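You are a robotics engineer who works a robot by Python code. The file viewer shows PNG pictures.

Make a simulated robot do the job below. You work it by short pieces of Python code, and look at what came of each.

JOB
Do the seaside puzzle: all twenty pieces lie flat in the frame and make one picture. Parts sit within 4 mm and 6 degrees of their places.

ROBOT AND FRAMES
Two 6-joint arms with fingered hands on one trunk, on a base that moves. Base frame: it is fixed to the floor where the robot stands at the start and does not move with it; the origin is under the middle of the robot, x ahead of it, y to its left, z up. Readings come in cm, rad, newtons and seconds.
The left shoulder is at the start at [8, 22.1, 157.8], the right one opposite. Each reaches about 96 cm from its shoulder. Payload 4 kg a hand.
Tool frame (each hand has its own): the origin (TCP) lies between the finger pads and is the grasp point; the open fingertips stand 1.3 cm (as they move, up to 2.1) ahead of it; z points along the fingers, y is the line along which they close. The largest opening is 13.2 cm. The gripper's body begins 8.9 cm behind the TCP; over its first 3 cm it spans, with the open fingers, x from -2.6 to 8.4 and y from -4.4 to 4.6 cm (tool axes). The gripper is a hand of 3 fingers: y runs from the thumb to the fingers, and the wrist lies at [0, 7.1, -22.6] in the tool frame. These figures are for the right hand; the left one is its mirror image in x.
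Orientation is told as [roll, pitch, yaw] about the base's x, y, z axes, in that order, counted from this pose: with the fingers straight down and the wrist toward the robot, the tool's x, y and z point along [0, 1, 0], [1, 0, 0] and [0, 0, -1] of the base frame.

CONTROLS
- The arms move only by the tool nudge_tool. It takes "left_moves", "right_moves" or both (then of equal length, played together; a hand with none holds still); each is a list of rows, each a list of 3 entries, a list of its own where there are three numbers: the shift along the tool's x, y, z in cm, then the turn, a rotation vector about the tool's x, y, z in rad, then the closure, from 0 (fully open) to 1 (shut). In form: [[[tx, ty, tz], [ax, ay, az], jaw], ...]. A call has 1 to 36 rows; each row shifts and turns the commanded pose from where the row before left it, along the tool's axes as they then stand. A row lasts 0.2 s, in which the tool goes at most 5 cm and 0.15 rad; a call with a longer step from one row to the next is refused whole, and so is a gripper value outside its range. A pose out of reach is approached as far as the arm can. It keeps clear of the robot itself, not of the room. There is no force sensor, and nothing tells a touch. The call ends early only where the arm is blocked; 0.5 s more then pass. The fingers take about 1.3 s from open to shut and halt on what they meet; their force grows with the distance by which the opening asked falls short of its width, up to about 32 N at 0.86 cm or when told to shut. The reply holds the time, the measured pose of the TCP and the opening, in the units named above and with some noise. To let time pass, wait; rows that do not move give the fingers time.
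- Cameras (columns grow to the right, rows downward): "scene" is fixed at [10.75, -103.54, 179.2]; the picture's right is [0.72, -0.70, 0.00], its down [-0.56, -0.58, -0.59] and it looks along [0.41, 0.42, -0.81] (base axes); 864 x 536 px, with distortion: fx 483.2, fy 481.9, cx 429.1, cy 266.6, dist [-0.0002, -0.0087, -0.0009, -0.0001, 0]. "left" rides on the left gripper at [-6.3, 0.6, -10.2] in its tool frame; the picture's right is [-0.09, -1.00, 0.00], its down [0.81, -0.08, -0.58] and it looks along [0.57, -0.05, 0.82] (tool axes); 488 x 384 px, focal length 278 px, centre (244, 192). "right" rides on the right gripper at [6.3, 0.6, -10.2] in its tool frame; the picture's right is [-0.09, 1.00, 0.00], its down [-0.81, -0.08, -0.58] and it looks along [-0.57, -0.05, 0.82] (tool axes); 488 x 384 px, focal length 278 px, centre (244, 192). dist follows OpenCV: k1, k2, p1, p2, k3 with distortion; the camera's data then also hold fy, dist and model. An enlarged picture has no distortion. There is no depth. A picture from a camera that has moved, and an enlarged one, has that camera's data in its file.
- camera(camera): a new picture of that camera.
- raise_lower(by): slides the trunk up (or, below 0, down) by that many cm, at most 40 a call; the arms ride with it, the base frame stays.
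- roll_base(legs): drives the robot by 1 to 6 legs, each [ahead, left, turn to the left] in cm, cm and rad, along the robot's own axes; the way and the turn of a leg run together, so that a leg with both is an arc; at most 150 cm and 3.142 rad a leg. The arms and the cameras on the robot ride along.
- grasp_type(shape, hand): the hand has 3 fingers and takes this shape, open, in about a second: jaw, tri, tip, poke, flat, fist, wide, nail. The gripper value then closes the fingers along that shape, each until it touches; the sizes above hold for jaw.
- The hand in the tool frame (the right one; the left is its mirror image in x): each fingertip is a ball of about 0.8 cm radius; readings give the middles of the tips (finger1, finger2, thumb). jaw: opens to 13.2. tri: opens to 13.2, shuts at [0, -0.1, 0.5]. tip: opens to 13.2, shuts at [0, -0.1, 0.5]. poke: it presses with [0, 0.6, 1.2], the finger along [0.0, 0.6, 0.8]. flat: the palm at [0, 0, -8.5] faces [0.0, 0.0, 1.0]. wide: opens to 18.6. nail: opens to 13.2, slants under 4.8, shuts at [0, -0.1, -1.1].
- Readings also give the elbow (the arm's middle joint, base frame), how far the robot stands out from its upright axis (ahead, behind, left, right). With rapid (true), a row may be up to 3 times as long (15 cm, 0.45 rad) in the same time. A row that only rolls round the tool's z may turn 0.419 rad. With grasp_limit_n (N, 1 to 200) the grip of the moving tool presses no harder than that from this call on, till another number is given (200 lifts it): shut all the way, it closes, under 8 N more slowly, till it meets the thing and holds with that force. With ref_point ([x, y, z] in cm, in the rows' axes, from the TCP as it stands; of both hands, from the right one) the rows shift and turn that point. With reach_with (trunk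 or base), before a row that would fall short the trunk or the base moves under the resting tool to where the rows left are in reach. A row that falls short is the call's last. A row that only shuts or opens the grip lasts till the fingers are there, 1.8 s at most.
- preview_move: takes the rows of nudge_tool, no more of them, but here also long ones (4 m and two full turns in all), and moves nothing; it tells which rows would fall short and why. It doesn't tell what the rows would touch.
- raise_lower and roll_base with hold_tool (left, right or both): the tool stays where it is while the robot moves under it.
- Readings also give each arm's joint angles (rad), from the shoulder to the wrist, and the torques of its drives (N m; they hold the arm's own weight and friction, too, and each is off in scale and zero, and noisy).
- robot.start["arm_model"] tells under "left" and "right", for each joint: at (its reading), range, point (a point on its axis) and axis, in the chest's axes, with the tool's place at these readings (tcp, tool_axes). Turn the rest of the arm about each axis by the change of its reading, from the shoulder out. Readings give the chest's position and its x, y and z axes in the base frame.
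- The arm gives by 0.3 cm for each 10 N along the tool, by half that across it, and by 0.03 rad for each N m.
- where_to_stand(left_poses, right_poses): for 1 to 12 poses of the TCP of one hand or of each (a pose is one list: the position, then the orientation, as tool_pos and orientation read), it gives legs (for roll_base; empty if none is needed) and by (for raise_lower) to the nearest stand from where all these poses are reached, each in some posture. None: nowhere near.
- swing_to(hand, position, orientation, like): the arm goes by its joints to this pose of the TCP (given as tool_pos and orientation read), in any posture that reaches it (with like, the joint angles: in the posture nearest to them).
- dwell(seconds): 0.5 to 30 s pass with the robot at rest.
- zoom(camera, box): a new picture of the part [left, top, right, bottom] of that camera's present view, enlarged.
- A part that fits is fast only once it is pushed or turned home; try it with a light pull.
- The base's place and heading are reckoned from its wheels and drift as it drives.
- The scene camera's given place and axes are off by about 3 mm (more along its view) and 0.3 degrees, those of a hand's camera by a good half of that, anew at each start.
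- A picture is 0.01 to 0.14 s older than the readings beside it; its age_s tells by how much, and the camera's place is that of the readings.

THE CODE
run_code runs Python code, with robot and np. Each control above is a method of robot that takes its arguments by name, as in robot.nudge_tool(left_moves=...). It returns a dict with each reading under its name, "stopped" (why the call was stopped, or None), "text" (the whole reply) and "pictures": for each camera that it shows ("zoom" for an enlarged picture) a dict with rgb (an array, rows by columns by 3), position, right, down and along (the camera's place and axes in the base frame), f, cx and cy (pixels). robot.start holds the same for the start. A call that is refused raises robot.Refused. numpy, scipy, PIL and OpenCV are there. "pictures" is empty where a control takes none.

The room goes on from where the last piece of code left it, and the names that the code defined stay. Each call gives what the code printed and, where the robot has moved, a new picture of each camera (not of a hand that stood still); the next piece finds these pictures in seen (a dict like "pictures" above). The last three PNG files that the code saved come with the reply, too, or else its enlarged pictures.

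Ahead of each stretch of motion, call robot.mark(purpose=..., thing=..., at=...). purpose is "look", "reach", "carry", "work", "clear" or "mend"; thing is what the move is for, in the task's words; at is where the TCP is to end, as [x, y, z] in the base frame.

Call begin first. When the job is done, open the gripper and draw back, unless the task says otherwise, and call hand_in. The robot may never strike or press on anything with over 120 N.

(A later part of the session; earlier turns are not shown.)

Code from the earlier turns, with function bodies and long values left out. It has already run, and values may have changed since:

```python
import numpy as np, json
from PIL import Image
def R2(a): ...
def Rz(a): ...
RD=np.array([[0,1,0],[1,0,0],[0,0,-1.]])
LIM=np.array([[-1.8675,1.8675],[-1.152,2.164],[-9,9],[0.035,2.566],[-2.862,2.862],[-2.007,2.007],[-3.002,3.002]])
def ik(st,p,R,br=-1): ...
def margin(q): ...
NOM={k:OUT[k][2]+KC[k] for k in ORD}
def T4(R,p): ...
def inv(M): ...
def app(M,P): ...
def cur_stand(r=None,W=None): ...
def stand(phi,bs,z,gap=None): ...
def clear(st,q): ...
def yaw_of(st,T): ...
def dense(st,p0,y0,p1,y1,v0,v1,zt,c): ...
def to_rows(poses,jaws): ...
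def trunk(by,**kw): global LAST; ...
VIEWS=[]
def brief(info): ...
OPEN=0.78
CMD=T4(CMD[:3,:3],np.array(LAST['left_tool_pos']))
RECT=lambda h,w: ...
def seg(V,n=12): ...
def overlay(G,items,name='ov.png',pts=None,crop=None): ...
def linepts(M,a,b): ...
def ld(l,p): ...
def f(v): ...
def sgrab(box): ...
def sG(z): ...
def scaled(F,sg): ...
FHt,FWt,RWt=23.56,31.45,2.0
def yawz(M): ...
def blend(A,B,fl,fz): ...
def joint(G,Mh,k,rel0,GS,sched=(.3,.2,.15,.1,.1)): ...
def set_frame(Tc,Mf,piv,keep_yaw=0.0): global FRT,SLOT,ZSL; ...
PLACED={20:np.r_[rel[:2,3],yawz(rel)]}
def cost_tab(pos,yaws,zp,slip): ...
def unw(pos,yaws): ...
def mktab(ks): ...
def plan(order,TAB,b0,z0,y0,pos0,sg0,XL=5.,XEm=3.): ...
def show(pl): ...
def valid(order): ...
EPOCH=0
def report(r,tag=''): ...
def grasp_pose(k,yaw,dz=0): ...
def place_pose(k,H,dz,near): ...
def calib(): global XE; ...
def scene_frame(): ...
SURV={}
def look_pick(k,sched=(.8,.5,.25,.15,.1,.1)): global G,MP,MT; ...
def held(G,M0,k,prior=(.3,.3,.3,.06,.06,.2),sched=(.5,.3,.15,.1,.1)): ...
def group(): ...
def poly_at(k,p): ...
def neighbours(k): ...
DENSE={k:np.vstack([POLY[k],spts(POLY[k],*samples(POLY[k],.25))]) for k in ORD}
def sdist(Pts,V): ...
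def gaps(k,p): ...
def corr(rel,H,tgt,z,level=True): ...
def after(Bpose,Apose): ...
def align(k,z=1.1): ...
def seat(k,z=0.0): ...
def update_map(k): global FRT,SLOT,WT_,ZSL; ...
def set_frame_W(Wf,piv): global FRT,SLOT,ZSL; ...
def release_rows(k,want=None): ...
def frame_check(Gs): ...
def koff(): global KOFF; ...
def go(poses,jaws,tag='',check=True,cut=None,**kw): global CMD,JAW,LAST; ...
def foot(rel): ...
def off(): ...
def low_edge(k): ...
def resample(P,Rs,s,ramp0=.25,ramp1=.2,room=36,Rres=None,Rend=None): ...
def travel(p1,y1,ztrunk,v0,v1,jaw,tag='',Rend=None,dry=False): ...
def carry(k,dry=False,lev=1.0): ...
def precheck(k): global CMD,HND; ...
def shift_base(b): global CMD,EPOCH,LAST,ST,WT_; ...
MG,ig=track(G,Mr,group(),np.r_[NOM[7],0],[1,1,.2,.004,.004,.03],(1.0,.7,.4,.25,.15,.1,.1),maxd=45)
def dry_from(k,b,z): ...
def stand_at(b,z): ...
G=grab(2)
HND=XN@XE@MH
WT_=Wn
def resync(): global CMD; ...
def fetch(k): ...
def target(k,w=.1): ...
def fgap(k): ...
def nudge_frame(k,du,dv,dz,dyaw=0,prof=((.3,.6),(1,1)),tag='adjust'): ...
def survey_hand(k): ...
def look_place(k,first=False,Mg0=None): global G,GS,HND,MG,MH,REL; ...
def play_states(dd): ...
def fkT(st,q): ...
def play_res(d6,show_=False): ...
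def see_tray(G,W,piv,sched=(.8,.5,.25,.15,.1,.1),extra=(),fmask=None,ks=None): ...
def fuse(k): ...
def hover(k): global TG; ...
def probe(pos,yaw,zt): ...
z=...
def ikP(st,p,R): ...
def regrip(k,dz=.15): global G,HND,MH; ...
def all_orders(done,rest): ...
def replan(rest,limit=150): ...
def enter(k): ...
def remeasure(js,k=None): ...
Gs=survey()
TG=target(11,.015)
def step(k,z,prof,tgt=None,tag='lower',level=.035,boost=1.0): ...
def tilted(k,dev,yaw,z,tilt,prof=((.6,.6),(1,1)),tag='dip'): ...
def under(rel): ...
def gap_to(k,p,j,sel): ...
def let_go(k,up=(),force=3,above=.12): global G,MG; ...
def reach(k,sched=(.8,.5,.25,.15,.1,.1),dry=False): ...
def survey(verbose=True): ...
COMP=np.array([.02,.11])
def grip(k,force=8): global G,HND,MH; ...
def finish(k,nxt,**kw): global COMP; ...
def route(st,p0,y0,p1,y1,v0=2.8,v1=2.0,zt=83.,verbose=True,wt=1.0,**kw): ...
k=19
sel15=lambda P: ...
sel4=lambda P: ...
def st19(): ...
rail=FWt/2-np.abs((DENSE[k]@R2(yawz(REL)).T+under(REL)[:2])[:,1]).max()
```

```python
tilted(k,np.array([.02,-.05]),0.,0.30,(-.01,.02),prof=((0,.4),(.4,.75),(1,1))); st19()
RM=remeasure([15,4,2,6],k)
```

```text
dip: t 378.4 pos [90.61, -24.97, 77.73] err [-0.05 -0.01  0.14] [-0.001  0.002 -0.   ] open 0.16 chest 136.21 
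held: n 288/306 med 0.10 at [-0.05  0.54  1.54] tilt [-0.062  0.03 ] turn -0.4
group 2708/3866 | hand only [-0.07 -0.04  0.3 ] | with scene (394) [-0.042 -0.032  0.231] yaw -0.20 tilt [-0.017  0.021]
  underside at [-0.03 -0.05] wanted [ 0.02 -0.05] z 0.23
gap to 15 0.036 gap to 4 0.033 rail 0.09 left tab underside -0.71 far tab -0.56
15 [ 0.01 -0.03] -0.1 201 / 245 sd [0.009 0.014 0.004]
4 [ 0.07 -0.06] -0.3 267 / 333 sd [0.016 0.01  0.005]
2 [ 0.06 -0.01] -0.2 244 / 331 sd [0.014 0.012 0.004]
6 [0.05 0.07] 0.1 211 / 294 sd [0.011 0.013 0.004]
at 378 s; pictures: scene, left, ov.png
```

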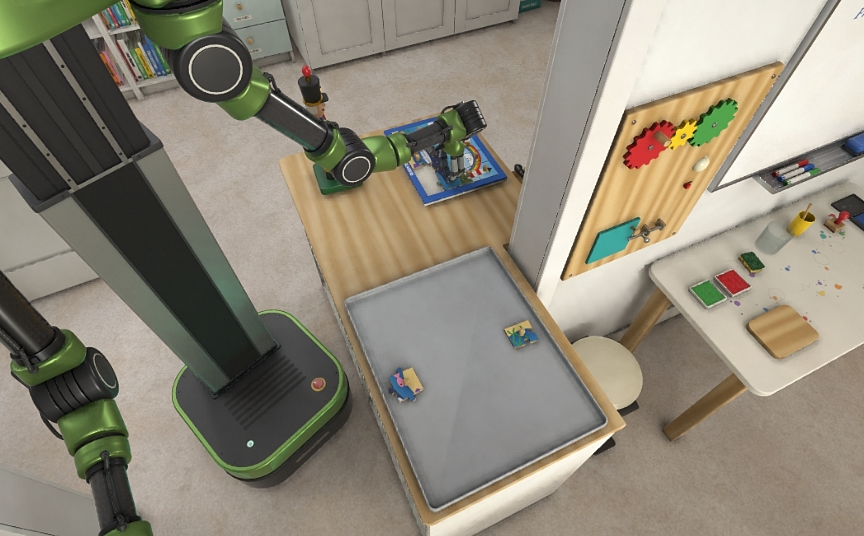

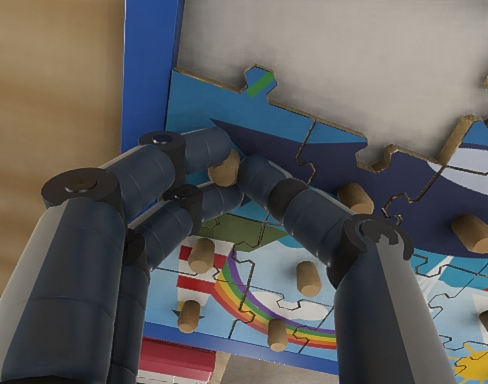

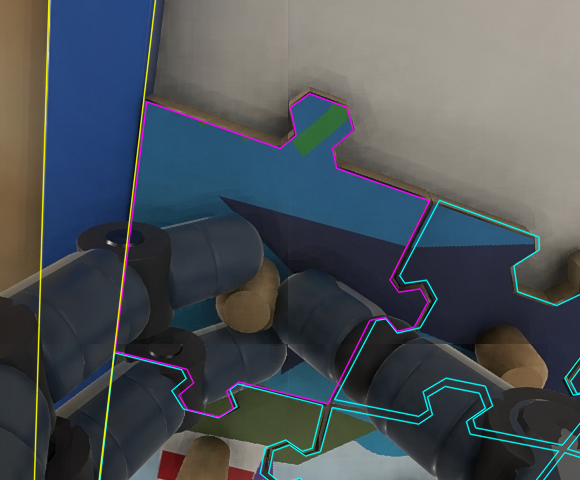

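```python
for j,(p,n) in RM.items(): PLACED[j]=p
finish(19,18)
```

```text
mount [ 0.106 -0.128  0.041  0.     0.002 -0.002] rms 0.77
resync [ 0.032  0.028 -0.011  0.    -0.     0.   ]
let go: t 380.3 pos [90.72, -25.13, 78.12] err [-0.02 -0.08  0.06] [-0.001  0.003 -0.   ] open 2.82 chest 136.21 
released at [-0.05  0.06  0.13] -1.3 tilt [0.005 0.001] n 429 slip in tool axes [-0.06 -0.22]
route {'n': 23, 'mg': 0.19, 'cl': [16.0, 10.7, 14.7, 8.7], 'tilt': 0.0, 'D': 64.0, 'low': 0.0, 'zmax': 82.8, 'len': 72, 'd': 66, 'ok': True}
hover: t 386.0 pos [40.05, -66.91, 79.48] err [ 0.08 -0.   -0.01] [-0.003  0.001  0.002] open 2.81 chest 136.11 
tray [0.18 0.08 0.14] 423 / 594
piece [-0.    -0.     0.001 -0.     0.    -0.   ] 423 knob in tool [-0.18 -0.03  4.18]
survey 20:(+0.03,+0.08,+0.4) 14:(-0.01,+0.05,+0.6) 8:(+0.08,+0.08,+0.1) 17:(+0.02,+0.07,+0.4) 10:(+0.06,+0.07,+0.1) 5:(-0.02,+0.02,-0.0) 13:(+0.02,+0.04,+0.5) 7:(+0.06,+0.07,+0.2) 16:(+0.06,+0.01,-0.4) 12:(-0.03,+0.05,+0.3) 11:(-0.01,-0.03,+0.1) 6:(+0.06,+0.07,-0.0) 1:(+0.06,-0.04,+0.6) 2:(+0.06,+0.00,-0.2) 9:(+0.02,-0.04,+0.4) 4:(+0.08,-0.07,+0.3) 15:(+0.04,+0.03,-0.5) 19:(-0.02,+0.03,-1.3)
at 386 s; pictures: scene, left, ov.png
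```

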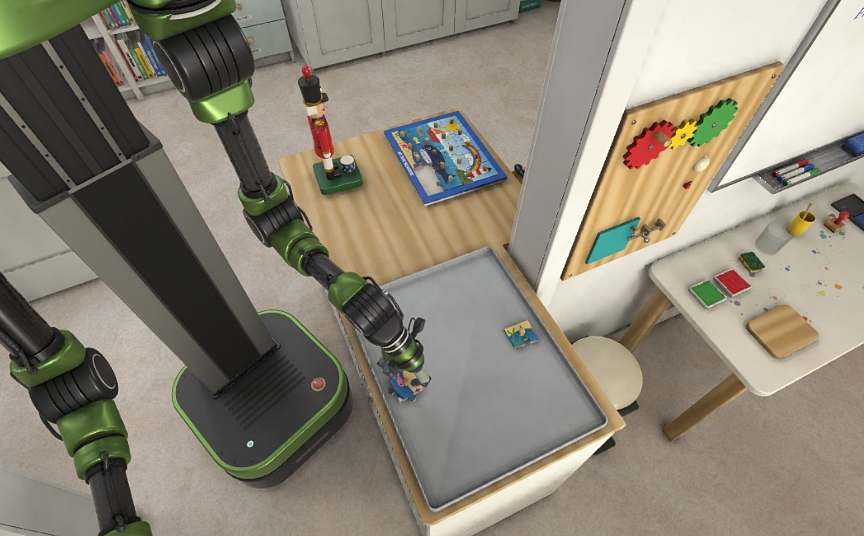

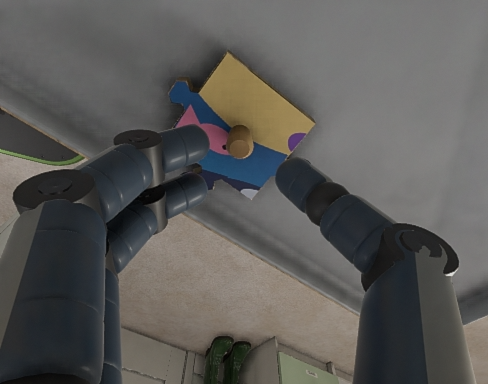

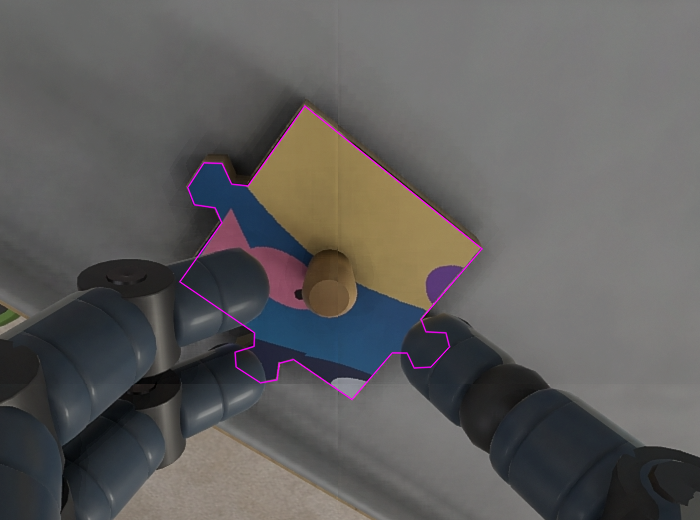

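```python
fetch(18)
if gaps(18,TG).min()>=.06: OK=enter(18)
```

```text
mount [ 0.112 -0.125  0.049  0.     0.002 -0.002] rms 0.78
resync [-0.006 -0.008  0.015 -0.    -0.     0.   ]
route {'n': 26, 'mg': 0.14, 'cl': [14.0, 15.7, 14.6, 6.6], 'tilt': 0.0, 'D': 62.2, 'low': 0.0, 'zmax': 82.7, 'len': 75, 'd': 68, 'ok': True}
dry 0.14688109284461537 [ 1.45  0.37  0.    1.29 -0.67 -1.8  -1.42]
grip: t 388.5 pos [40.26, -67.01, 76.91] err [ 0.1   0.07 -0.06] [-0.001  0.     0.002] open 0.46 chest 136.11 
held: n 228/266 med 0.08 at [-0.01  0.12  1.45] tilt [-0.002  0.035] turn -1.8
route {'n': 26, 'mg': 0.12, 'cl': [13.9, 15.5, 14.6, 6.7], 'tilt': 0.0, 'D': 62.4, 'low': 0.0, 'zmax': 82.6, 'len': 75, 'd': 68, 'ok': True}
carry: t 394.9 pos [86.98, -17.61, 78.44] err [ 0.15  0.07 -0.17] [ 0.003 -0.002 -0.   ] open 0.29 chest 136.14 
held: n 228/264 med 0.08 at [0.01 0.13 1.47] tilt [-0.008  0.059] turn -0.5
group 5145/6588 | hand only [ 0.09 -0.15  1.15] | with scene (376) [ 0.111 -0.161  1.117] yaw -0.23 tilt [ 0.002 -0.03 ]
neighbours 6:[-0. -0.],-0.0,n488 9:[0. 0.],0.1,n163 15:[0.01 0.01],-0.0,n82 19:[0.01 0.04],0.0,n349
target [ 0.03 -0.01] 0.3 deg, least gap 0.087 (nominal 0.066)
lower: t 395.4 pos [86.67, -17.59, 78.52] err [-0.12 -0.06 -0.06] [ 0.003 -0.002 -0.004] open 0.29 chest 136.14 
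held: n 225/265 med 0.08 at [0.01 0.13 1.48] tilt [-0.009  0.064] turn -0.1
group 5310/6597 | hand only [-0.02 -0.11  1.2 ] | with scene (375) [-0.011 -0.117  1.177] yaw 0.07 tilt [ 0.003 -0.03 ]
  asked [-0.08  0.13 -0.02]  missed by [-0.04 -0.09  0.08] -0.24 foot gap -0.023
lower: t 396.0 pos [86.79, -17.44, 78.56] err [-0.06  0.02  0.06] [ 0.002  0.    -0.006] open 0.29 chest 136.14 
held: n 224/265 med 0.08 at [0.01 0.13 1.48] tilt [-0.009  0.064] turn -0.1
group 5305/6627 | hand only [ 0.   -0.    1.14] | with scene (375) [ 0.01  -0.006  1.116] yaw 0.20 tilt [ 0.004 -0.03 ]
  asked [ 0.04  0.09 -0.08]  missed by [-0.02  0.02  0.02] -0.11 foot gap 0.069
lower: t 397.1 pos [86.89, -17.46, 77.83] err [ 0.02  0.03 -0.08] [0.003 0.    0.004] open 0.28 chest 136.14 
held: n 222/265 med 0.08 at [0.01 0.14 1.48] tilt [-0.01   0.064] turn -0.1
group 5142/6467 | hand only [0.03 0.02 0.56] | with scene (387) [0.04  0.01  0.558] yaw 0.65 tilt [ 0.007 -0.027]
  asked [ 0.02 -0.02 -0.6 ]  missed by [0.01 0.04 0.04] 0.34 foot gap 0.061
entered
at 397 s; pictures: scene, left, ov.png
```

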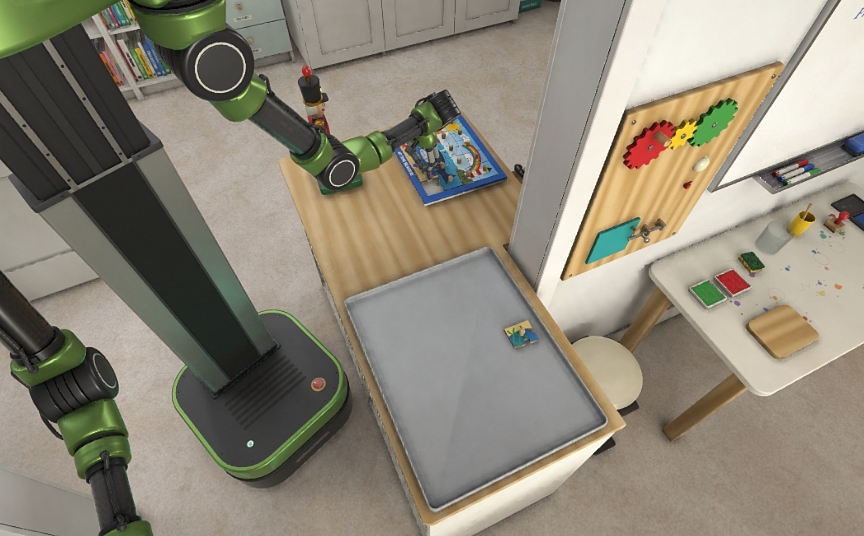

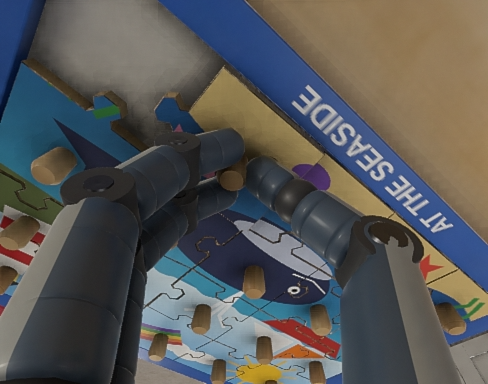

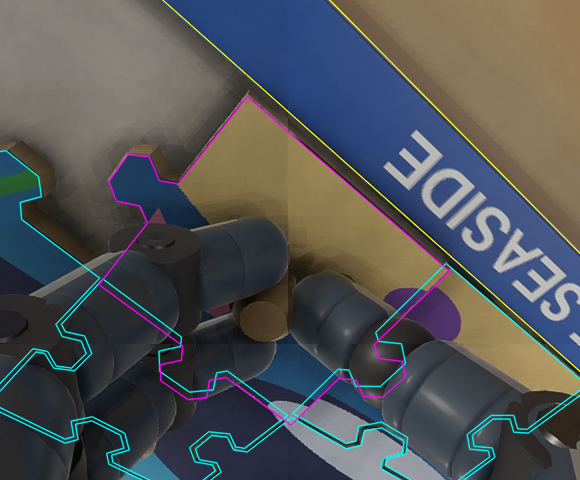

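```python
RM=remeasure([19,15,9],18)
print((PLACED[19]-np.r_[NOM[19],0]).round(3))
for dev in ([0,0,0],[0,.05,0],[0,.08,0],[-.03,.05,0],[.03,.05,0]):
    p=np.r_[NOM[18],0]+dev; g18=gaps(18,p).min(); PLACED[18]=p; print(dev,'own gap',round(g18,3),end=' -> '); target(3,.02); del PLACED[18]
print(18 in PLACED)
```

```text
19 [-0.01  0.07] -1.4 295 / 303 sd [0.009 0.013 0.004]
15 [0.06 0.11] -0.5 104 / 110 sd [0.037 0.016 0.011]
9 [ 0.02 -0.01] 0.4 201 / 247 sd [0.01  0.022 0.005]
[-0.019  0.056 -0.022]
[0, 0, 0] own gap 0.066 -> target [-0.02  0.06] 0.0 deg, least gap 0.049 (nominal 0.013)
[0, 0.05, 0] own gap 0.023 -> target [-0.02  0.08] -0.1 deg, least gap 0.068 (nominal 0.013)
[0, 0.08, 0] own gap -0.007 -> target [-0.02  0.1 ] -0.2 deg, least gap 0.079 (nominal 0.013)
[-0.03, 0.05, 0] own gap 0.022 -> target [-0.02  0.08] -0.1 deg, least gap 0.067 (nominal 0.013)
[0.03, 0.05, 0] own gap 0.025 -> target [-0.02  0.08] -0.3 deg, least gap 0.069 (nominal 0.013)
False
at 397 s; pictures: none, as the robot has not moved
```

```python
def finish2(k,nxt,dev,**kw):
    global Gs,TG,COMP
    COMP=np.array([.02,np.clip(.06+.2*(HND[1,3]-.1),.03,.15)])
    VIEWS.append(dict(Tc=G['Tc'],M=MG,g='F',e=EPOCH,w=.7)); update_map(nxt if nxt else k); koff(); TG=np.r_[NOM[k]+dev,0]
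    assert let_go(k,**kw)
    if nxt: reach(nxt); Gs=survey(); PLACED.update(SURV); SURV.clear()
finish2(18,3,np.array([0,.06]))
```

```text
mount [ 0.116 -0.129  0.043  0.     0.002 -0.002] rms 0.78
resync [ 0.011 -0.003 -0.011 -0.    -0.    -0.   ]
let go: t 398.8 pos [86.83, -17.43, 77.97] err [-0.06  0.07 -0.07] [0.003 0.001 0.004] open 2.88 chest 136.14 
released at [-0.04  0.08  0.07] -0.1 tilt [-0.01   0.004] n 367 slip in tool axes [-0.04 -0.11]
route {'n': 18, 'mg': 0.1, 'cl': [13.7, 5.0, 15.8, 22.7], 'tilt': 0.0, 'D': 67.0, 'low': 0.0, 'zmax': 82.7, 'len': 67, 'd': 60, 'ok': True}
hover: t 403.0 pos [69.15, -75.15, 79.32] err [-0.1  -0.07 -0.18] [ 0.004 -0.004 -0.004] open 2.88 chest 136.15 
tray [-0.03  0.1  -0.02] 525 / 705
piece [-0. -0.  0.  0.  0. -0.] 524 knob in tool [-0.23  0.04  4.03]
survey 20:(+0.03,+0.08,+0.4) 14:(-0.01,+0.05,+0.6) 8:(+0.08,+0.08,+0.1) 17:(+0.02,+0.07,+0.4) 10:(+0.06,+0.07,+0.1) 5:(-0.02,+0.02,-0.0) 13:(+0.02,+0.04,+0.5) 7:(+0.06,+0.07,+0.2) 16:(+0.06,+0.01,-0.4) 12:(-0.03,+0.05,+0.3) 11:(-0.01,-0.01,+0.2) 6:(+0.06,+0.07,-0.0) 1:(+0.06,-0.04,+0.6) 2:(+0.06,+0.00,-0.2) 9:(-0.00,+0.01,-0.1) 4:(+0.08,-0.07,+0.3) 15:(+0.04,+0.03,-0.4) 19:(-0.02,+0.03,-1.3) 18:(-0.04,+0.06,-0.1)
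at 403 s; pictures: scene, left, ov.png
```

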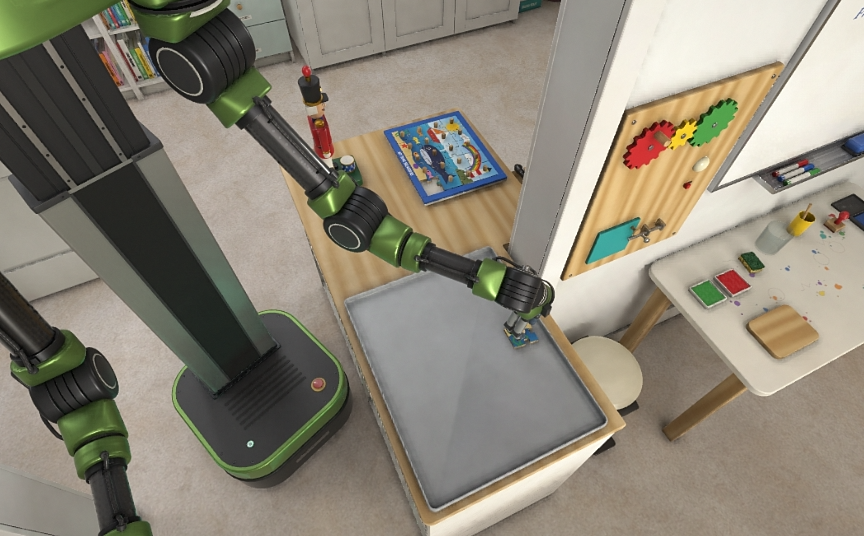

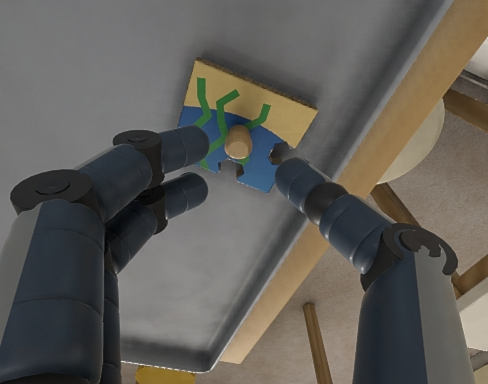

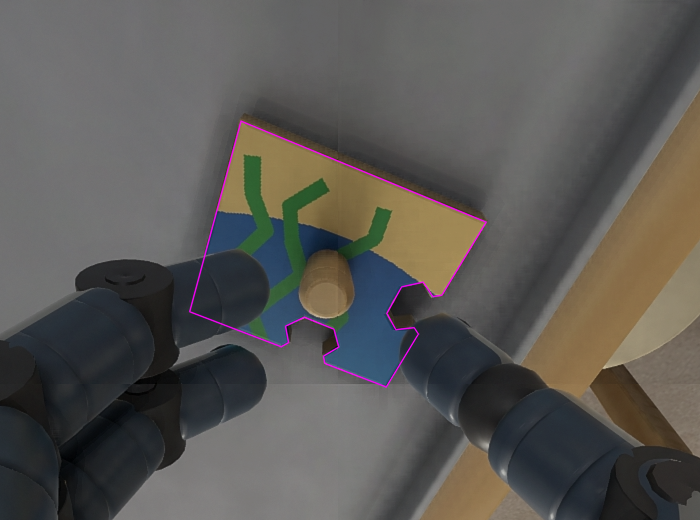

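```python
fetch(3)
TG=target(3,.02)
if gaps(3,TG).min()>=.06: OK=enter(3)
```

```text
mount [ 0.116 -0.128  0.044  0.     0.002 -0.002] rms 0.78
resync [-0.008  0.004 -0.012  0.001  0.    -0.   ]
route {'n': 16, 'mg': 0.18, 'cl': [17.2, 5.0, 15.4, 22.2], 'tilt': 0.0, 'D': 68.0, 'low': 0.0, 'zmax': 82.7, 'len': 61, 'd': 54, 'ok': True}
dry 0.18842612445134543 [ 1.32  0.27  0.    1.43 -0.69 -1.74 -1.56]
grip: t 405.5 pos [69.24, -75.07, 77.1] err [-0.13 -0.18  0.01] [ 0.003 -0.004 -0.002] open 0.6 chest 136.15 
held: n 269/282 med 0.07 at [-0.    0.39  1.67] tilt [0.017 0.033] turn 1.2
route {'n': 16, 'mg': 0.2, 'cl': [17.2, 5.0, 15.4, 21.9], 'tilt': 0.0, 'D': 68.0, 'low': 0.0, 'zmax': 82.7, 'len': 61, 'd': 54, 'ok': True}
carry: t 409.2 pos [84.83, -23.49, 78.88] err [ 0.05 -0.1   0.07] [-0.003  0.003 -0.008] open 0.48 chest 136.11 
held: n 269/290 med 0.11 at [-0.02  0.36  1.63] tilt [0.029 0.069] turn 0.1
group 4494/6065 | hand only [ 0.01 -0.32  1.37] | with scene (572) [ 0.031 -0.313  1.332] yaw -0.04 tilt [ 0.013 -0.031]
neighbours 15:[-0. -0.],0.1,n172 19:[0.01 0.04],0.0,n225 18:[-0.01  0.  ],-0.1,n185
target [-0.03  0.08] -0.1 deg, least gap 0.072 (nominal 0.020)
target [-0.03  0.09] -0.1 deg, least gap 0.077 (nominal 0.020)
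lower: t 410.0 pos [84.77, -23.12, 78.71] err [-0.07 -0.11 -0.  ] [-0.001  0.002 -0.007] open 0.48 chest 136.11 
held: n 271/290 med 0.11 at [-0.02  0.35  1.62] tilt [0.03  0.089] turn 0.2
group 4544/6094 | hand only [-0.09  0.04  1.29] | with scene (572) [-0.054  0.037  1.248] yaw 0.38 tilt [ 0.009 -0.051]
  asked [-0.05  0.39 -0.1 ]  missed by [-0.03 -0.04  0.02] 0.48 foot gap 0.048
lower: t 410.7 pos [84.92, -22.9, 78.67] err [ 0.02 -0.02  0.13] [0.003 0.004 0.002] open 0.48 chest 136.11 
held: n 271/290 med 0.12 at [-0.02  0.35  1.64] tilt [0.028 0.09 ] turn -0.2
group 4431/6001 | hand only [-0.05  0.18  1.19] | with scene (579) [-0.025  0.18   1.172] yaw 0.28 tilt [-0.007 -0.003]
  asked [ 0.03  0.05 -0.15] level missed by [0.   0.09 0.07] 0.38 foot gap -0.003
lower: t 411.3 pos [84.87, -23.07, 78.47] err [ 0.   -0.1   0.01] [-0.002 -0.004  0.001] open 0.48 chest 136.11 
held: n 278/290 med 0.11 at [-0.02  0.36  1.64] tilt [0.029 0.08 ] turn -0.4
group 4348/5952 | hand only [-0.13  0.1   1.09] | with scene (579) [-0.101  0.096  1.052] yaw -0.46 tilt [-0.002  0.015]
  asked [-0.01 -0.09 -0.08]  missed by [-0.07  0.01 -0.04] -0.36 foot gap 0.011
lower: t 411.8 pos [84.97, -23.01, 78.53] err [ 0.04 -0.02  0.09] [-0.002 -0.002 -0.005] open 0.48 chest 136.11 
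held: n 274/290 med 0.12 at [-0.02  0.36  1.62] tilt [0.031 0.086] turn -0.0
group 4393/5941 | hand only [-0.01  0.13  1.11] | with scene (578) [0.023 0.127 1.046] yaw -0.34 tilt [-0.004  0.009]
  asked [ 0.07 -0.   -0.03]  missed by [0.05 0.03 0.02] -0.24 foot gap 0.024
lower: t 412.9 pos [84.93, -23.02, 77.96] err [ 0.06 -0.01  0.05] [-0.    -0.002 -0.001] open 0.48 chest 136.11 
held: n 275/289 med 0.09 at [-0.01  0.36  1.65] tilt [0.028 0.083] turn -0.2
group 4162/5744 | hand only [-0.03  0.08  0.57] | with scene (578) [-0.014  0.075  0.535] yaw 0.09 tilt [-0.001  0.011]
  asked [-0.05 -0.03 -0.53]  missed by [ 0.02 -0.02  0.01] 0.2 foot gap 0.055
entered
at 413 s; pictures: scene, left, ov.png
```

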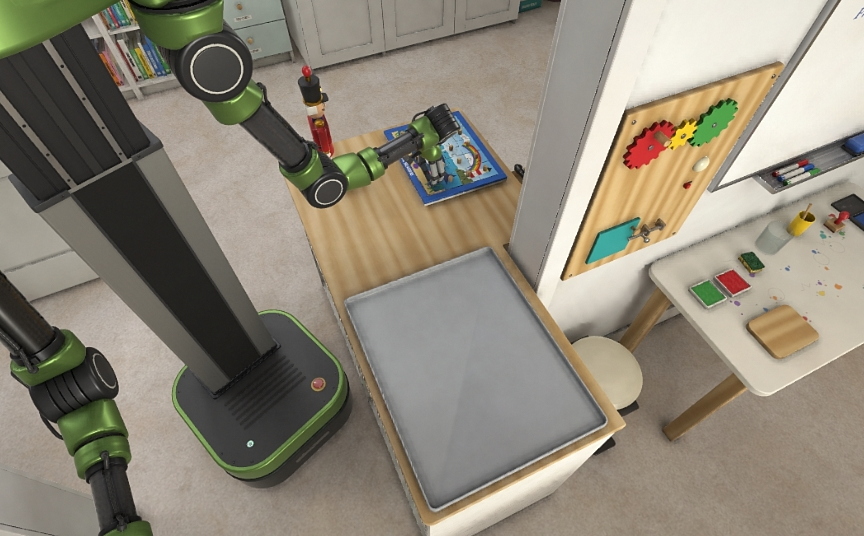

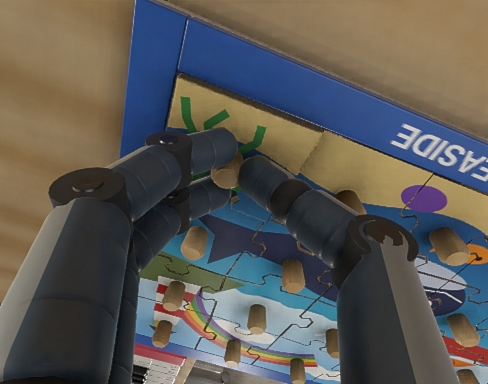

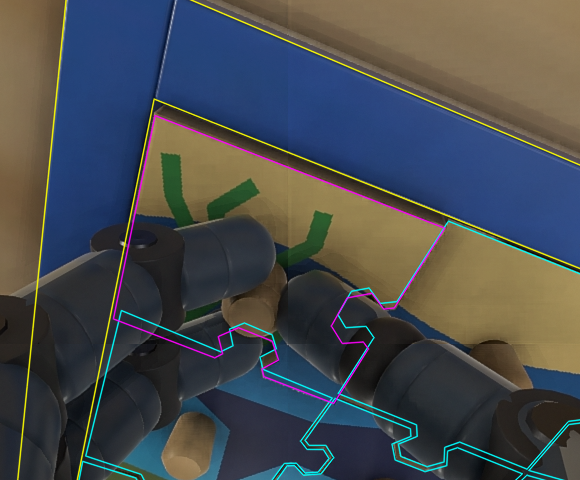

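```python
finish2(3,None,np.array([0,.03]))
st=cur_stand(); start=inv(WT_)@CMD; print(start[:3,3].round(1), np.degrees(yaw_of(st,start)), st)
print(inv(WT_)@np.r_[40,-67,79,1])
```

```text
mount [ 0.114 -0.136  0.046  0.     0.002 -0.002] rms 0.78
resync [-0.001 -0.02   0.016  0.    -0.    -0.   ]
let go: t 414.7 pos [84.85, -23.19, 78.03] err [-0.04 -0.   -0.05] [-0.001 -0.002 -0.001] open 2.94 chest 136.11 
released at [-0.08  0.08  0.07] 0.0 tilt [0.002 0.002] n 473 slip in tool axes [-0.09 -0.18]
[ 84.2 -28.6  77.8] -96.73595317144114 [np.float64(14.068278145243653), np.float64(-18.389931488232982), np.float64(-1.5284915429686594), np.float64(135.85484760298465)]
[ 36.64117838 -69.57784379  78.7720056    1.        ]
at 415 s; pictures: scene, left, 1464_zoom.png, 1465_zoom.png, 1466_zoom.png
```

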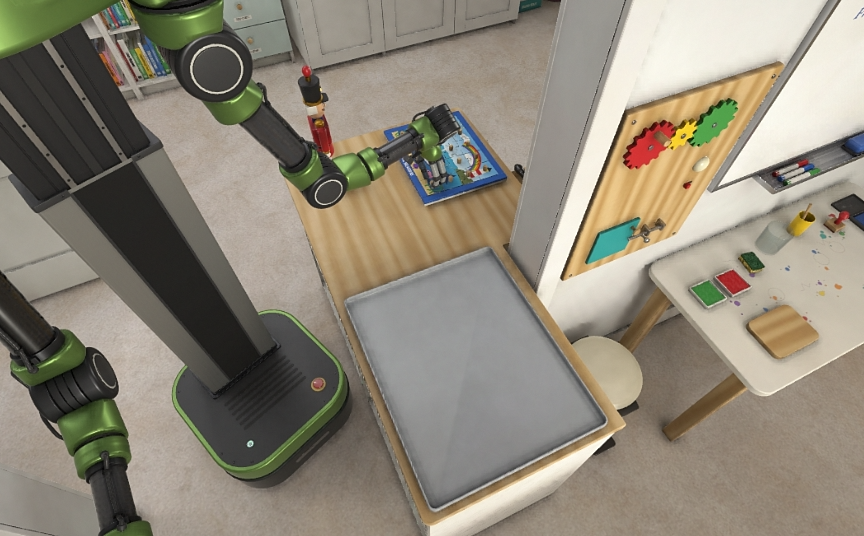

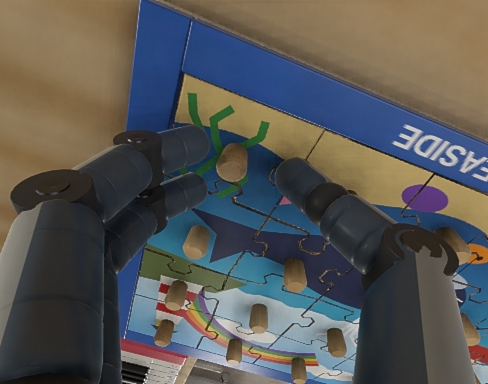

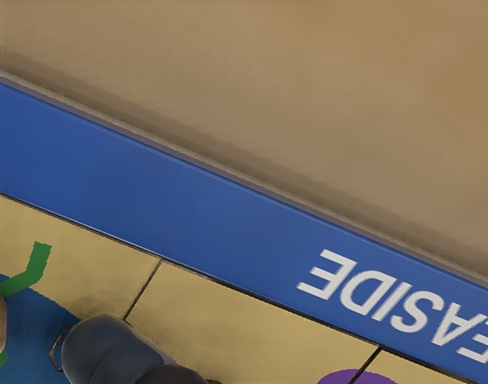

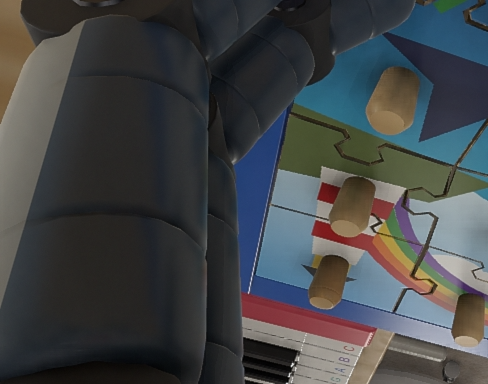

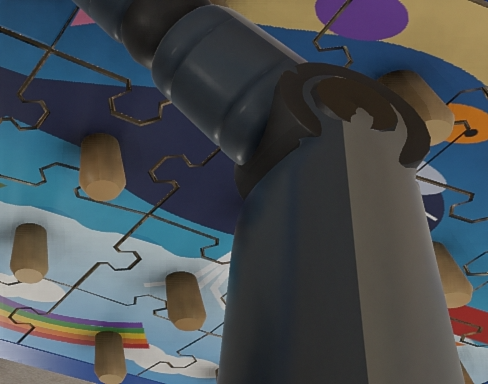

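```python
st=cur_stand(); start=inv(WT_)@CMD; p0=start[:3,3].copy(); y0=yaw_of(st,start)
p1=np.array([60.,-62.,87.]); y1=y0-.35
Pr,Rr,sr,inf=route(st,p0,y0,p1,y1,3.3,0.,zt=85.,Rres=start[:3,:3]@(Rz(y0)@RD).T)
qs=[ik(st,p,R) for p,R in zip(Pr,Rr)]; mg=min(margin(q) for q in qs); print(mg); print(np.round(Pr,1))
assert inf['ok'] and mg>.02
jaws=[]; j=OPEN
for p in Pr:
    if p[2]>83.5: j=max(0,j-.14)
    jaws.append(float(j))
print(np.round(jaws,2))
robot.mark(purpose="clear",thing="seaside puzzle",at=app(WT_,p1).round(1).tolist())
go([WT_@T4(R,p) for p,R in zip(Pr,Rr)],jaws,'clear')
Gs=survey(); PLACED.update(SURV); SURV.clear()
z=robot.zoom(camera='scene',box=[372,104,520,212])
from PIL import Image
Image.fromarray(z['pictures']['zoom']['rgb']).save('final_zoom.png')
```

```text
route {'n': 13, 'mg': -0.26, 'cl': [16.9, 7.7, 15.4, 21.3], 'tilt': 0.0, 'D': 59.6, 'low': 0.1, 'zmax': 87.3, 'len': 46, 'd': 41, 'ok': False}
-0.263489741682279
[[ 84.2 -28.6  78.6]
 [ 84.2 -28.6  80.8]
 [ 83.2 -30.   83.7]
 [ 80.5 -33.7  84.3]
 [ 77.8 -37.5  84.5]
 [ 75.  -41.3  85.1]
 [ 72.3 -45.   85.5]
 [ 69.6 -48.8  86. ]
 [ 66.8 -52.6  86.5]
 [ 64.1 -56.4  86.8]
 [ 61.9 -59.4  87.1]
 [ 60.5 -61.3  87.3]
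 [ 60.  -62.   87. ]]
Traceback (most recent call last):
  File "code122", line 5, in <module>
    assert inf['ok'] and mg>.02
           ^^^^^^^^^^^^^^^^^^^^
AssertionError
at 415 s; pictures: none, as the robot has not moved
```

```python
print(LIM.round(2)); print(qs[0].round(2),qs[-1].round(2))
Cs=app(inv(WT_),np.array([10.75,-103.54,179.2]))
for pa in ([60,-62,84],[55,-62,84],[50,-60,84],[62,-66,84],[55,-70,85]):
    for dy in (-1.2,-.8,-.4,0,.4):
        q=ik(st,np.array(pa,float),Rz(y0+dy)@RD); print(pa,dy,round(margin(q),2),q.round(2))
```

```text
[[-1.87  1.87]
 [-1.15  2.16]
 [-9.    9.  ]
 [ 0.04  2.57]
 [-2.86  2.86]
 [-2.01  2.01]
 [-3.    3.  ]]
[ 1.36  0.25  0.    1.46 -0.61 -1.71 -1.6 ] [ 0.4   0.28  0.    1.65 -0.73 -2.27 -1.3 ]
[60, -62, 84] -1.2 0.28 [ 0.37  0.12  0.    1.78 -0.7  -1.72 -1.9 ]
[60, -62, 84] -0.8 0.05 [ 0.37  0.19  0.    1.69 -0.74 -1.96 -1.6 ]
[60, -62, 84] -0.4 -0.17 [ 0.4   0.26  0.    1.6  -0.7  -2.18 -1.27]
[60, -62, 84] 0 -0.36 [ 0.44  0.31  0.    1.52 -0.54 -2.37 -0.89]
[60, -62, 84] 0.4 -0.48 [ 0.49  0.34  0.    1.48 -0.26 -2.49 -0.4 ]
[55, -62, 84] -1.2 0.2 [ 0.25  0.07  0.    1.84 -0.72 -1.8  -1.83]
[55, -62, 84] -0.8 -0.03 [ 0.26  0.15  0.    1.75 -0.75 -2.04 -1.52]
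[55, -62, 84] -0.4 -0.25 [ 0.3   0.21  0.    1.67 -0.68 -2.25 -1.19]
[55, -62, 84] 0 -0.42 [ 0.34  0.25  0.    1.6  -0.5  -2.43 -0.79]
[55, -62, 84] 0.4 -0.53 [ 0.4   0.28  0.    1.57 -0.18 -2.53 -0.27]
[50, -60, 84] -1.2 0.12 [ 0.14 -0.01  0.    1.93 -0.74 -1.88 -1.75]
[50, -60, 84] -0.8 -0.11 [ 0.16  0.06  0.    1.85 -0.75 -2.12 -1.45]
[50, -60, 84] -0.4 -0.32 [ 0.2   0.12  0.    1.78 -0.66 -2.33 -1.12]
[50, -60, 84] 0 -0.49 [ 0.25  0.16  0.    1.73 -0.45 -2.5  -0.69]
[50, -60, 84] 0.4 -0.57 [ 0.32  0.18  0.    1.71 -0.09 -2.58 -0.14]
[62, -66, 84] -1.2 0.31 [ 0.37  0.24  0.    1.63 -0.69 -1.69 -1.88]
[62, -66, 84] -0.8 0.08 [ 0.38  0.31  0.    1.53 -0.73 -1.92 -1.57]
[62, -66, 84] -0.4 -0.13 [ 0.4   0.38  0.    1.42 -0.67 -2.14 -1.23]
[62, -66, 84] 0 -0.3 [ 0.44  0.44  0.    1.33 -0.51 -2.31 -0.84]
[62, -66, 84] 0.4 -0.42 [ 0.48  0.47  0.    1.28 -0.24 -2.42 -0.37]
[55, -70, 85] -1.2 0.2 [ 0.2   0.28  0.    1.6  -0.72 -1.81 -1.77]
[55, -70, 85] -0.8 -0.02 [ 0.22  0.35  0.    1.49 -0.73 -2.03 -1.45]
[55, -70, 85] -0.4 -0.23 [ 0.25  0.42  0.    1.39 -0.63 -2.23 -1.09]
[55, -70, 85] 0 -0.38 [ 0.29  0.47  0.    1.32 -0.42 -2.39 -0.67]
[55, -70, 85] 0.4 -0.46 [ 0.34  0.49  0.    1.28 -0.1  -2.46 -0.15]
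at 415 s; pictures: none, as the robot has not moved
```

```python
p1=np.array([60.,-62.,86.]); y1=y0-1.1
Pr,Rr,sr,inf=route(st,p0,y0,p1,y1,3.3,0.,zt=85.,Rres=start[:3,:3]@(Rz(y0)@RD).T)
qs=[ik(st,p,R) for p,R in zip(Pr,Rr)]; mg=min(margin(q) for q in qs); print(mg); print(np.round(Pr,1)[:5])
assert inf['ok'] and mg>.02
jaws=[]; j=OPEN
for p in Pr:
    if p[2]>83.5: j=max(0,j-.14)
    jaws.append(float(j))
robot.mark(purpose="clear",thing="seaside puzzle",at=app(WT_,p1).round(1).tolist())
go([WT_@T4(R,p) for p,R in zip(Pr,Rr)],jaws,'clear')
Gs=survey(); PLACED.update(SURV); SURV.clear()
z=robot.zoom(camera='scene',box=[372,104,520,212])
from PIL import Image
Image.fromarray(z['pictures']['zoom']['rgb']).save('final_zoom.png')
```

```text
route {'n': 13, 'mg': 0.13, 'cl': [16.9, 10.4, 14.7, 18.2], 'tilt': 0.0, 'D': 59.6, 'low': 0.1, 'zmax': 86.3, 'len': 46, 'd': 41, 'ok': True}
0.1347993128942968
[[ 84.2 -28.6  78.6]
 [ 84.2 -28.6  80.8]
 [ 83.2 -29.9  83.7]
 [ 80.3 -33.5  84.4]
 [ 77.4 -37.2  84.6]]
clear: t 418.2 pos [62.72, -57.89, 86.26] err [-0.12  0.09  0.03] [ 0.002 -0.     0.001] open 13.18 chest 136.12 
survey 20:(+0.03,+0.08,+0.4) 14:(-0.01,+0.05,+0.6) 8:(+0.08,+0.08,+0.1) 17:(+0.01,+0.07,+0.4) 10:(+0.06,+0.07,+0.1) 5:(-0.02,+0.02,-0.0) 13:(+0.02,+0.04,+0.5) 7:(+0.06,+0.07,+0.2) 16:(+0.06,+0.01,-0.4) 12:(-0.03,+0.05,+0.3) 11:(-0.01,-0.01,+0.2) 6:(+0.06,+0.07,-0.0) 1:(+0.06,-0.04,+0.6) 2:(+0.06,+0.00,-0.2) 9:(-0.00,+0.01,-0.0) 4:(+0.08,-0.07,+0.2) 15:(+0.04,+0.03,-0.4) 19:(-0.03,-0.02,-0.4) 18:(-0.04,+0.02,+0.1) 3:(-0.09,+0.04,+0.1)
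at 418 s; pictures: scene, left, final_zoom.png
```

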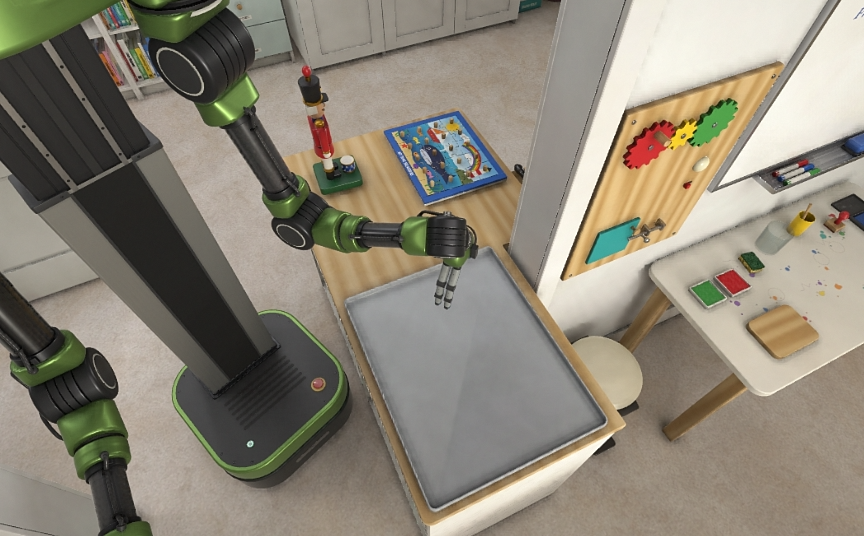

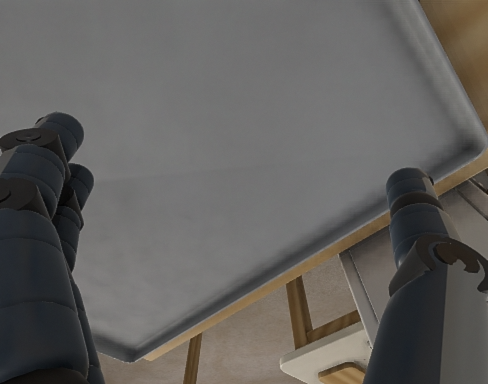

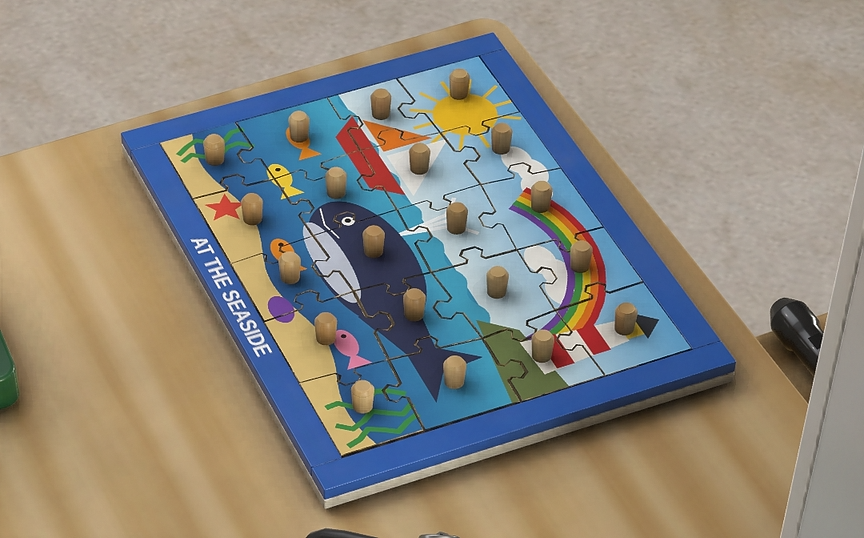

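```python
import cv2
ims=[robot.zoom(camera='scene',box=b)['pictures']['zoom']['rgb'] for b in ([380,105,484,170],[402,145,512,210])]
Image.fromarray(np.vstack([cv2.resize(i,(1000,int(1000*i.shape[0]/i.shape[1])),interpolation=cv2.INTER_CUBIC) for i in ims])).save('close.png')
a=robot.start['pictures']['scene']['rgb']; b=robot.camera(camera='scene')['pictures']['scene']['rgb']
d=np.abs(cv2.GaussianBlur(a,(3,3),0).astype(int)-cv2.GaussianBlur(b,(3,3),0).astype(int)).max(2)
Image.fromarray(np.vstack([a,np.repeat(np.clip(d*4,0,255).astype(np.uint8)[...,None],3,2)])).save('diff.png')
print(max(np.linalg.norm(PLACED[j][:2]-NOM[j]) for j in PLACED), max(abs(np.degrees(PLACED[j][2])) for j in PLACED), len(PLACED))
```

```text
0.11635966339086243 0.5997230633884963 20
at 418 s; pictures: close.png, diff.png
```

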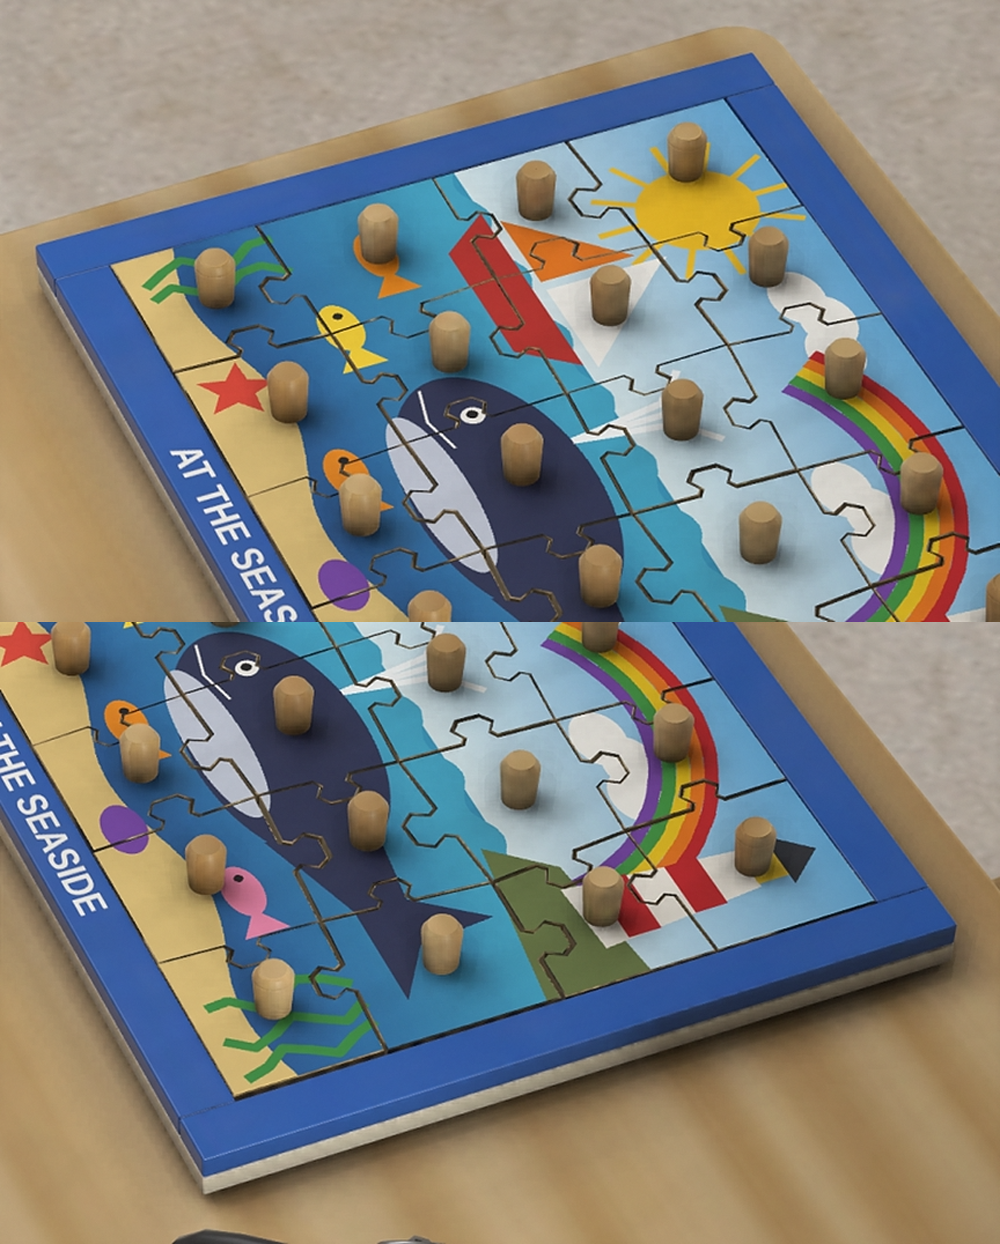

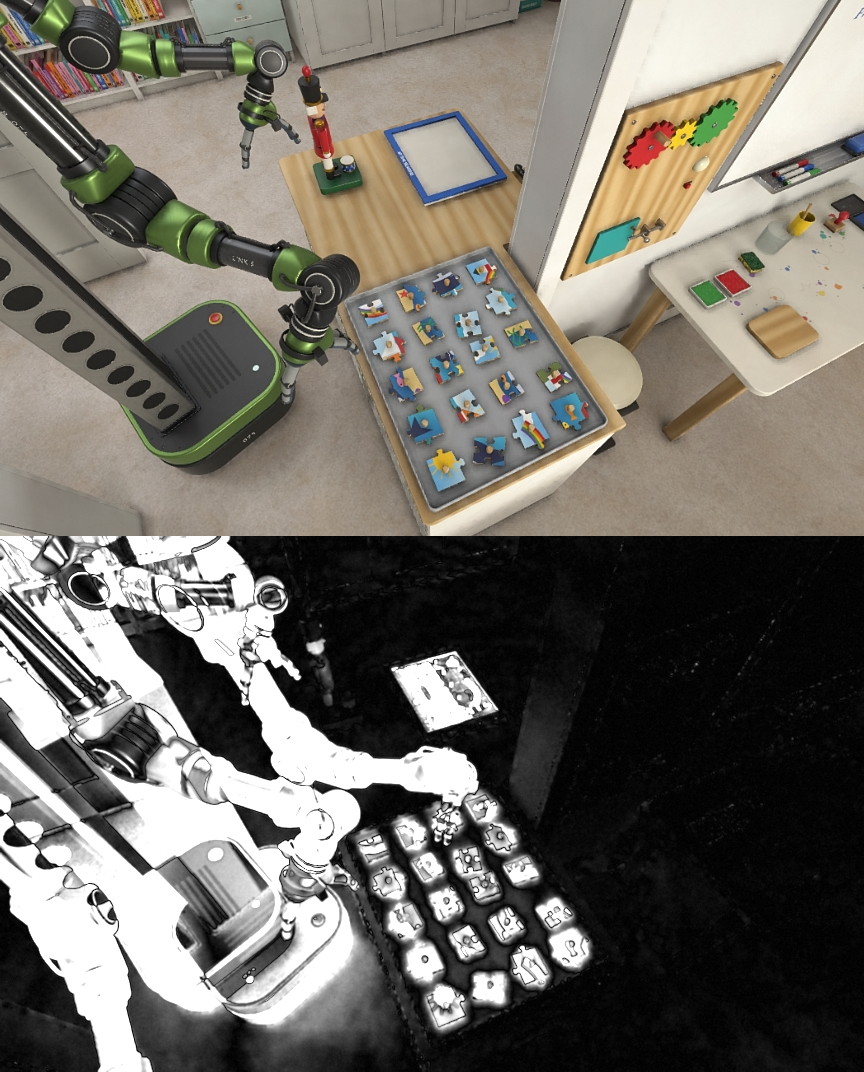

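Request:
hand_in()

```text
Handed in.
```

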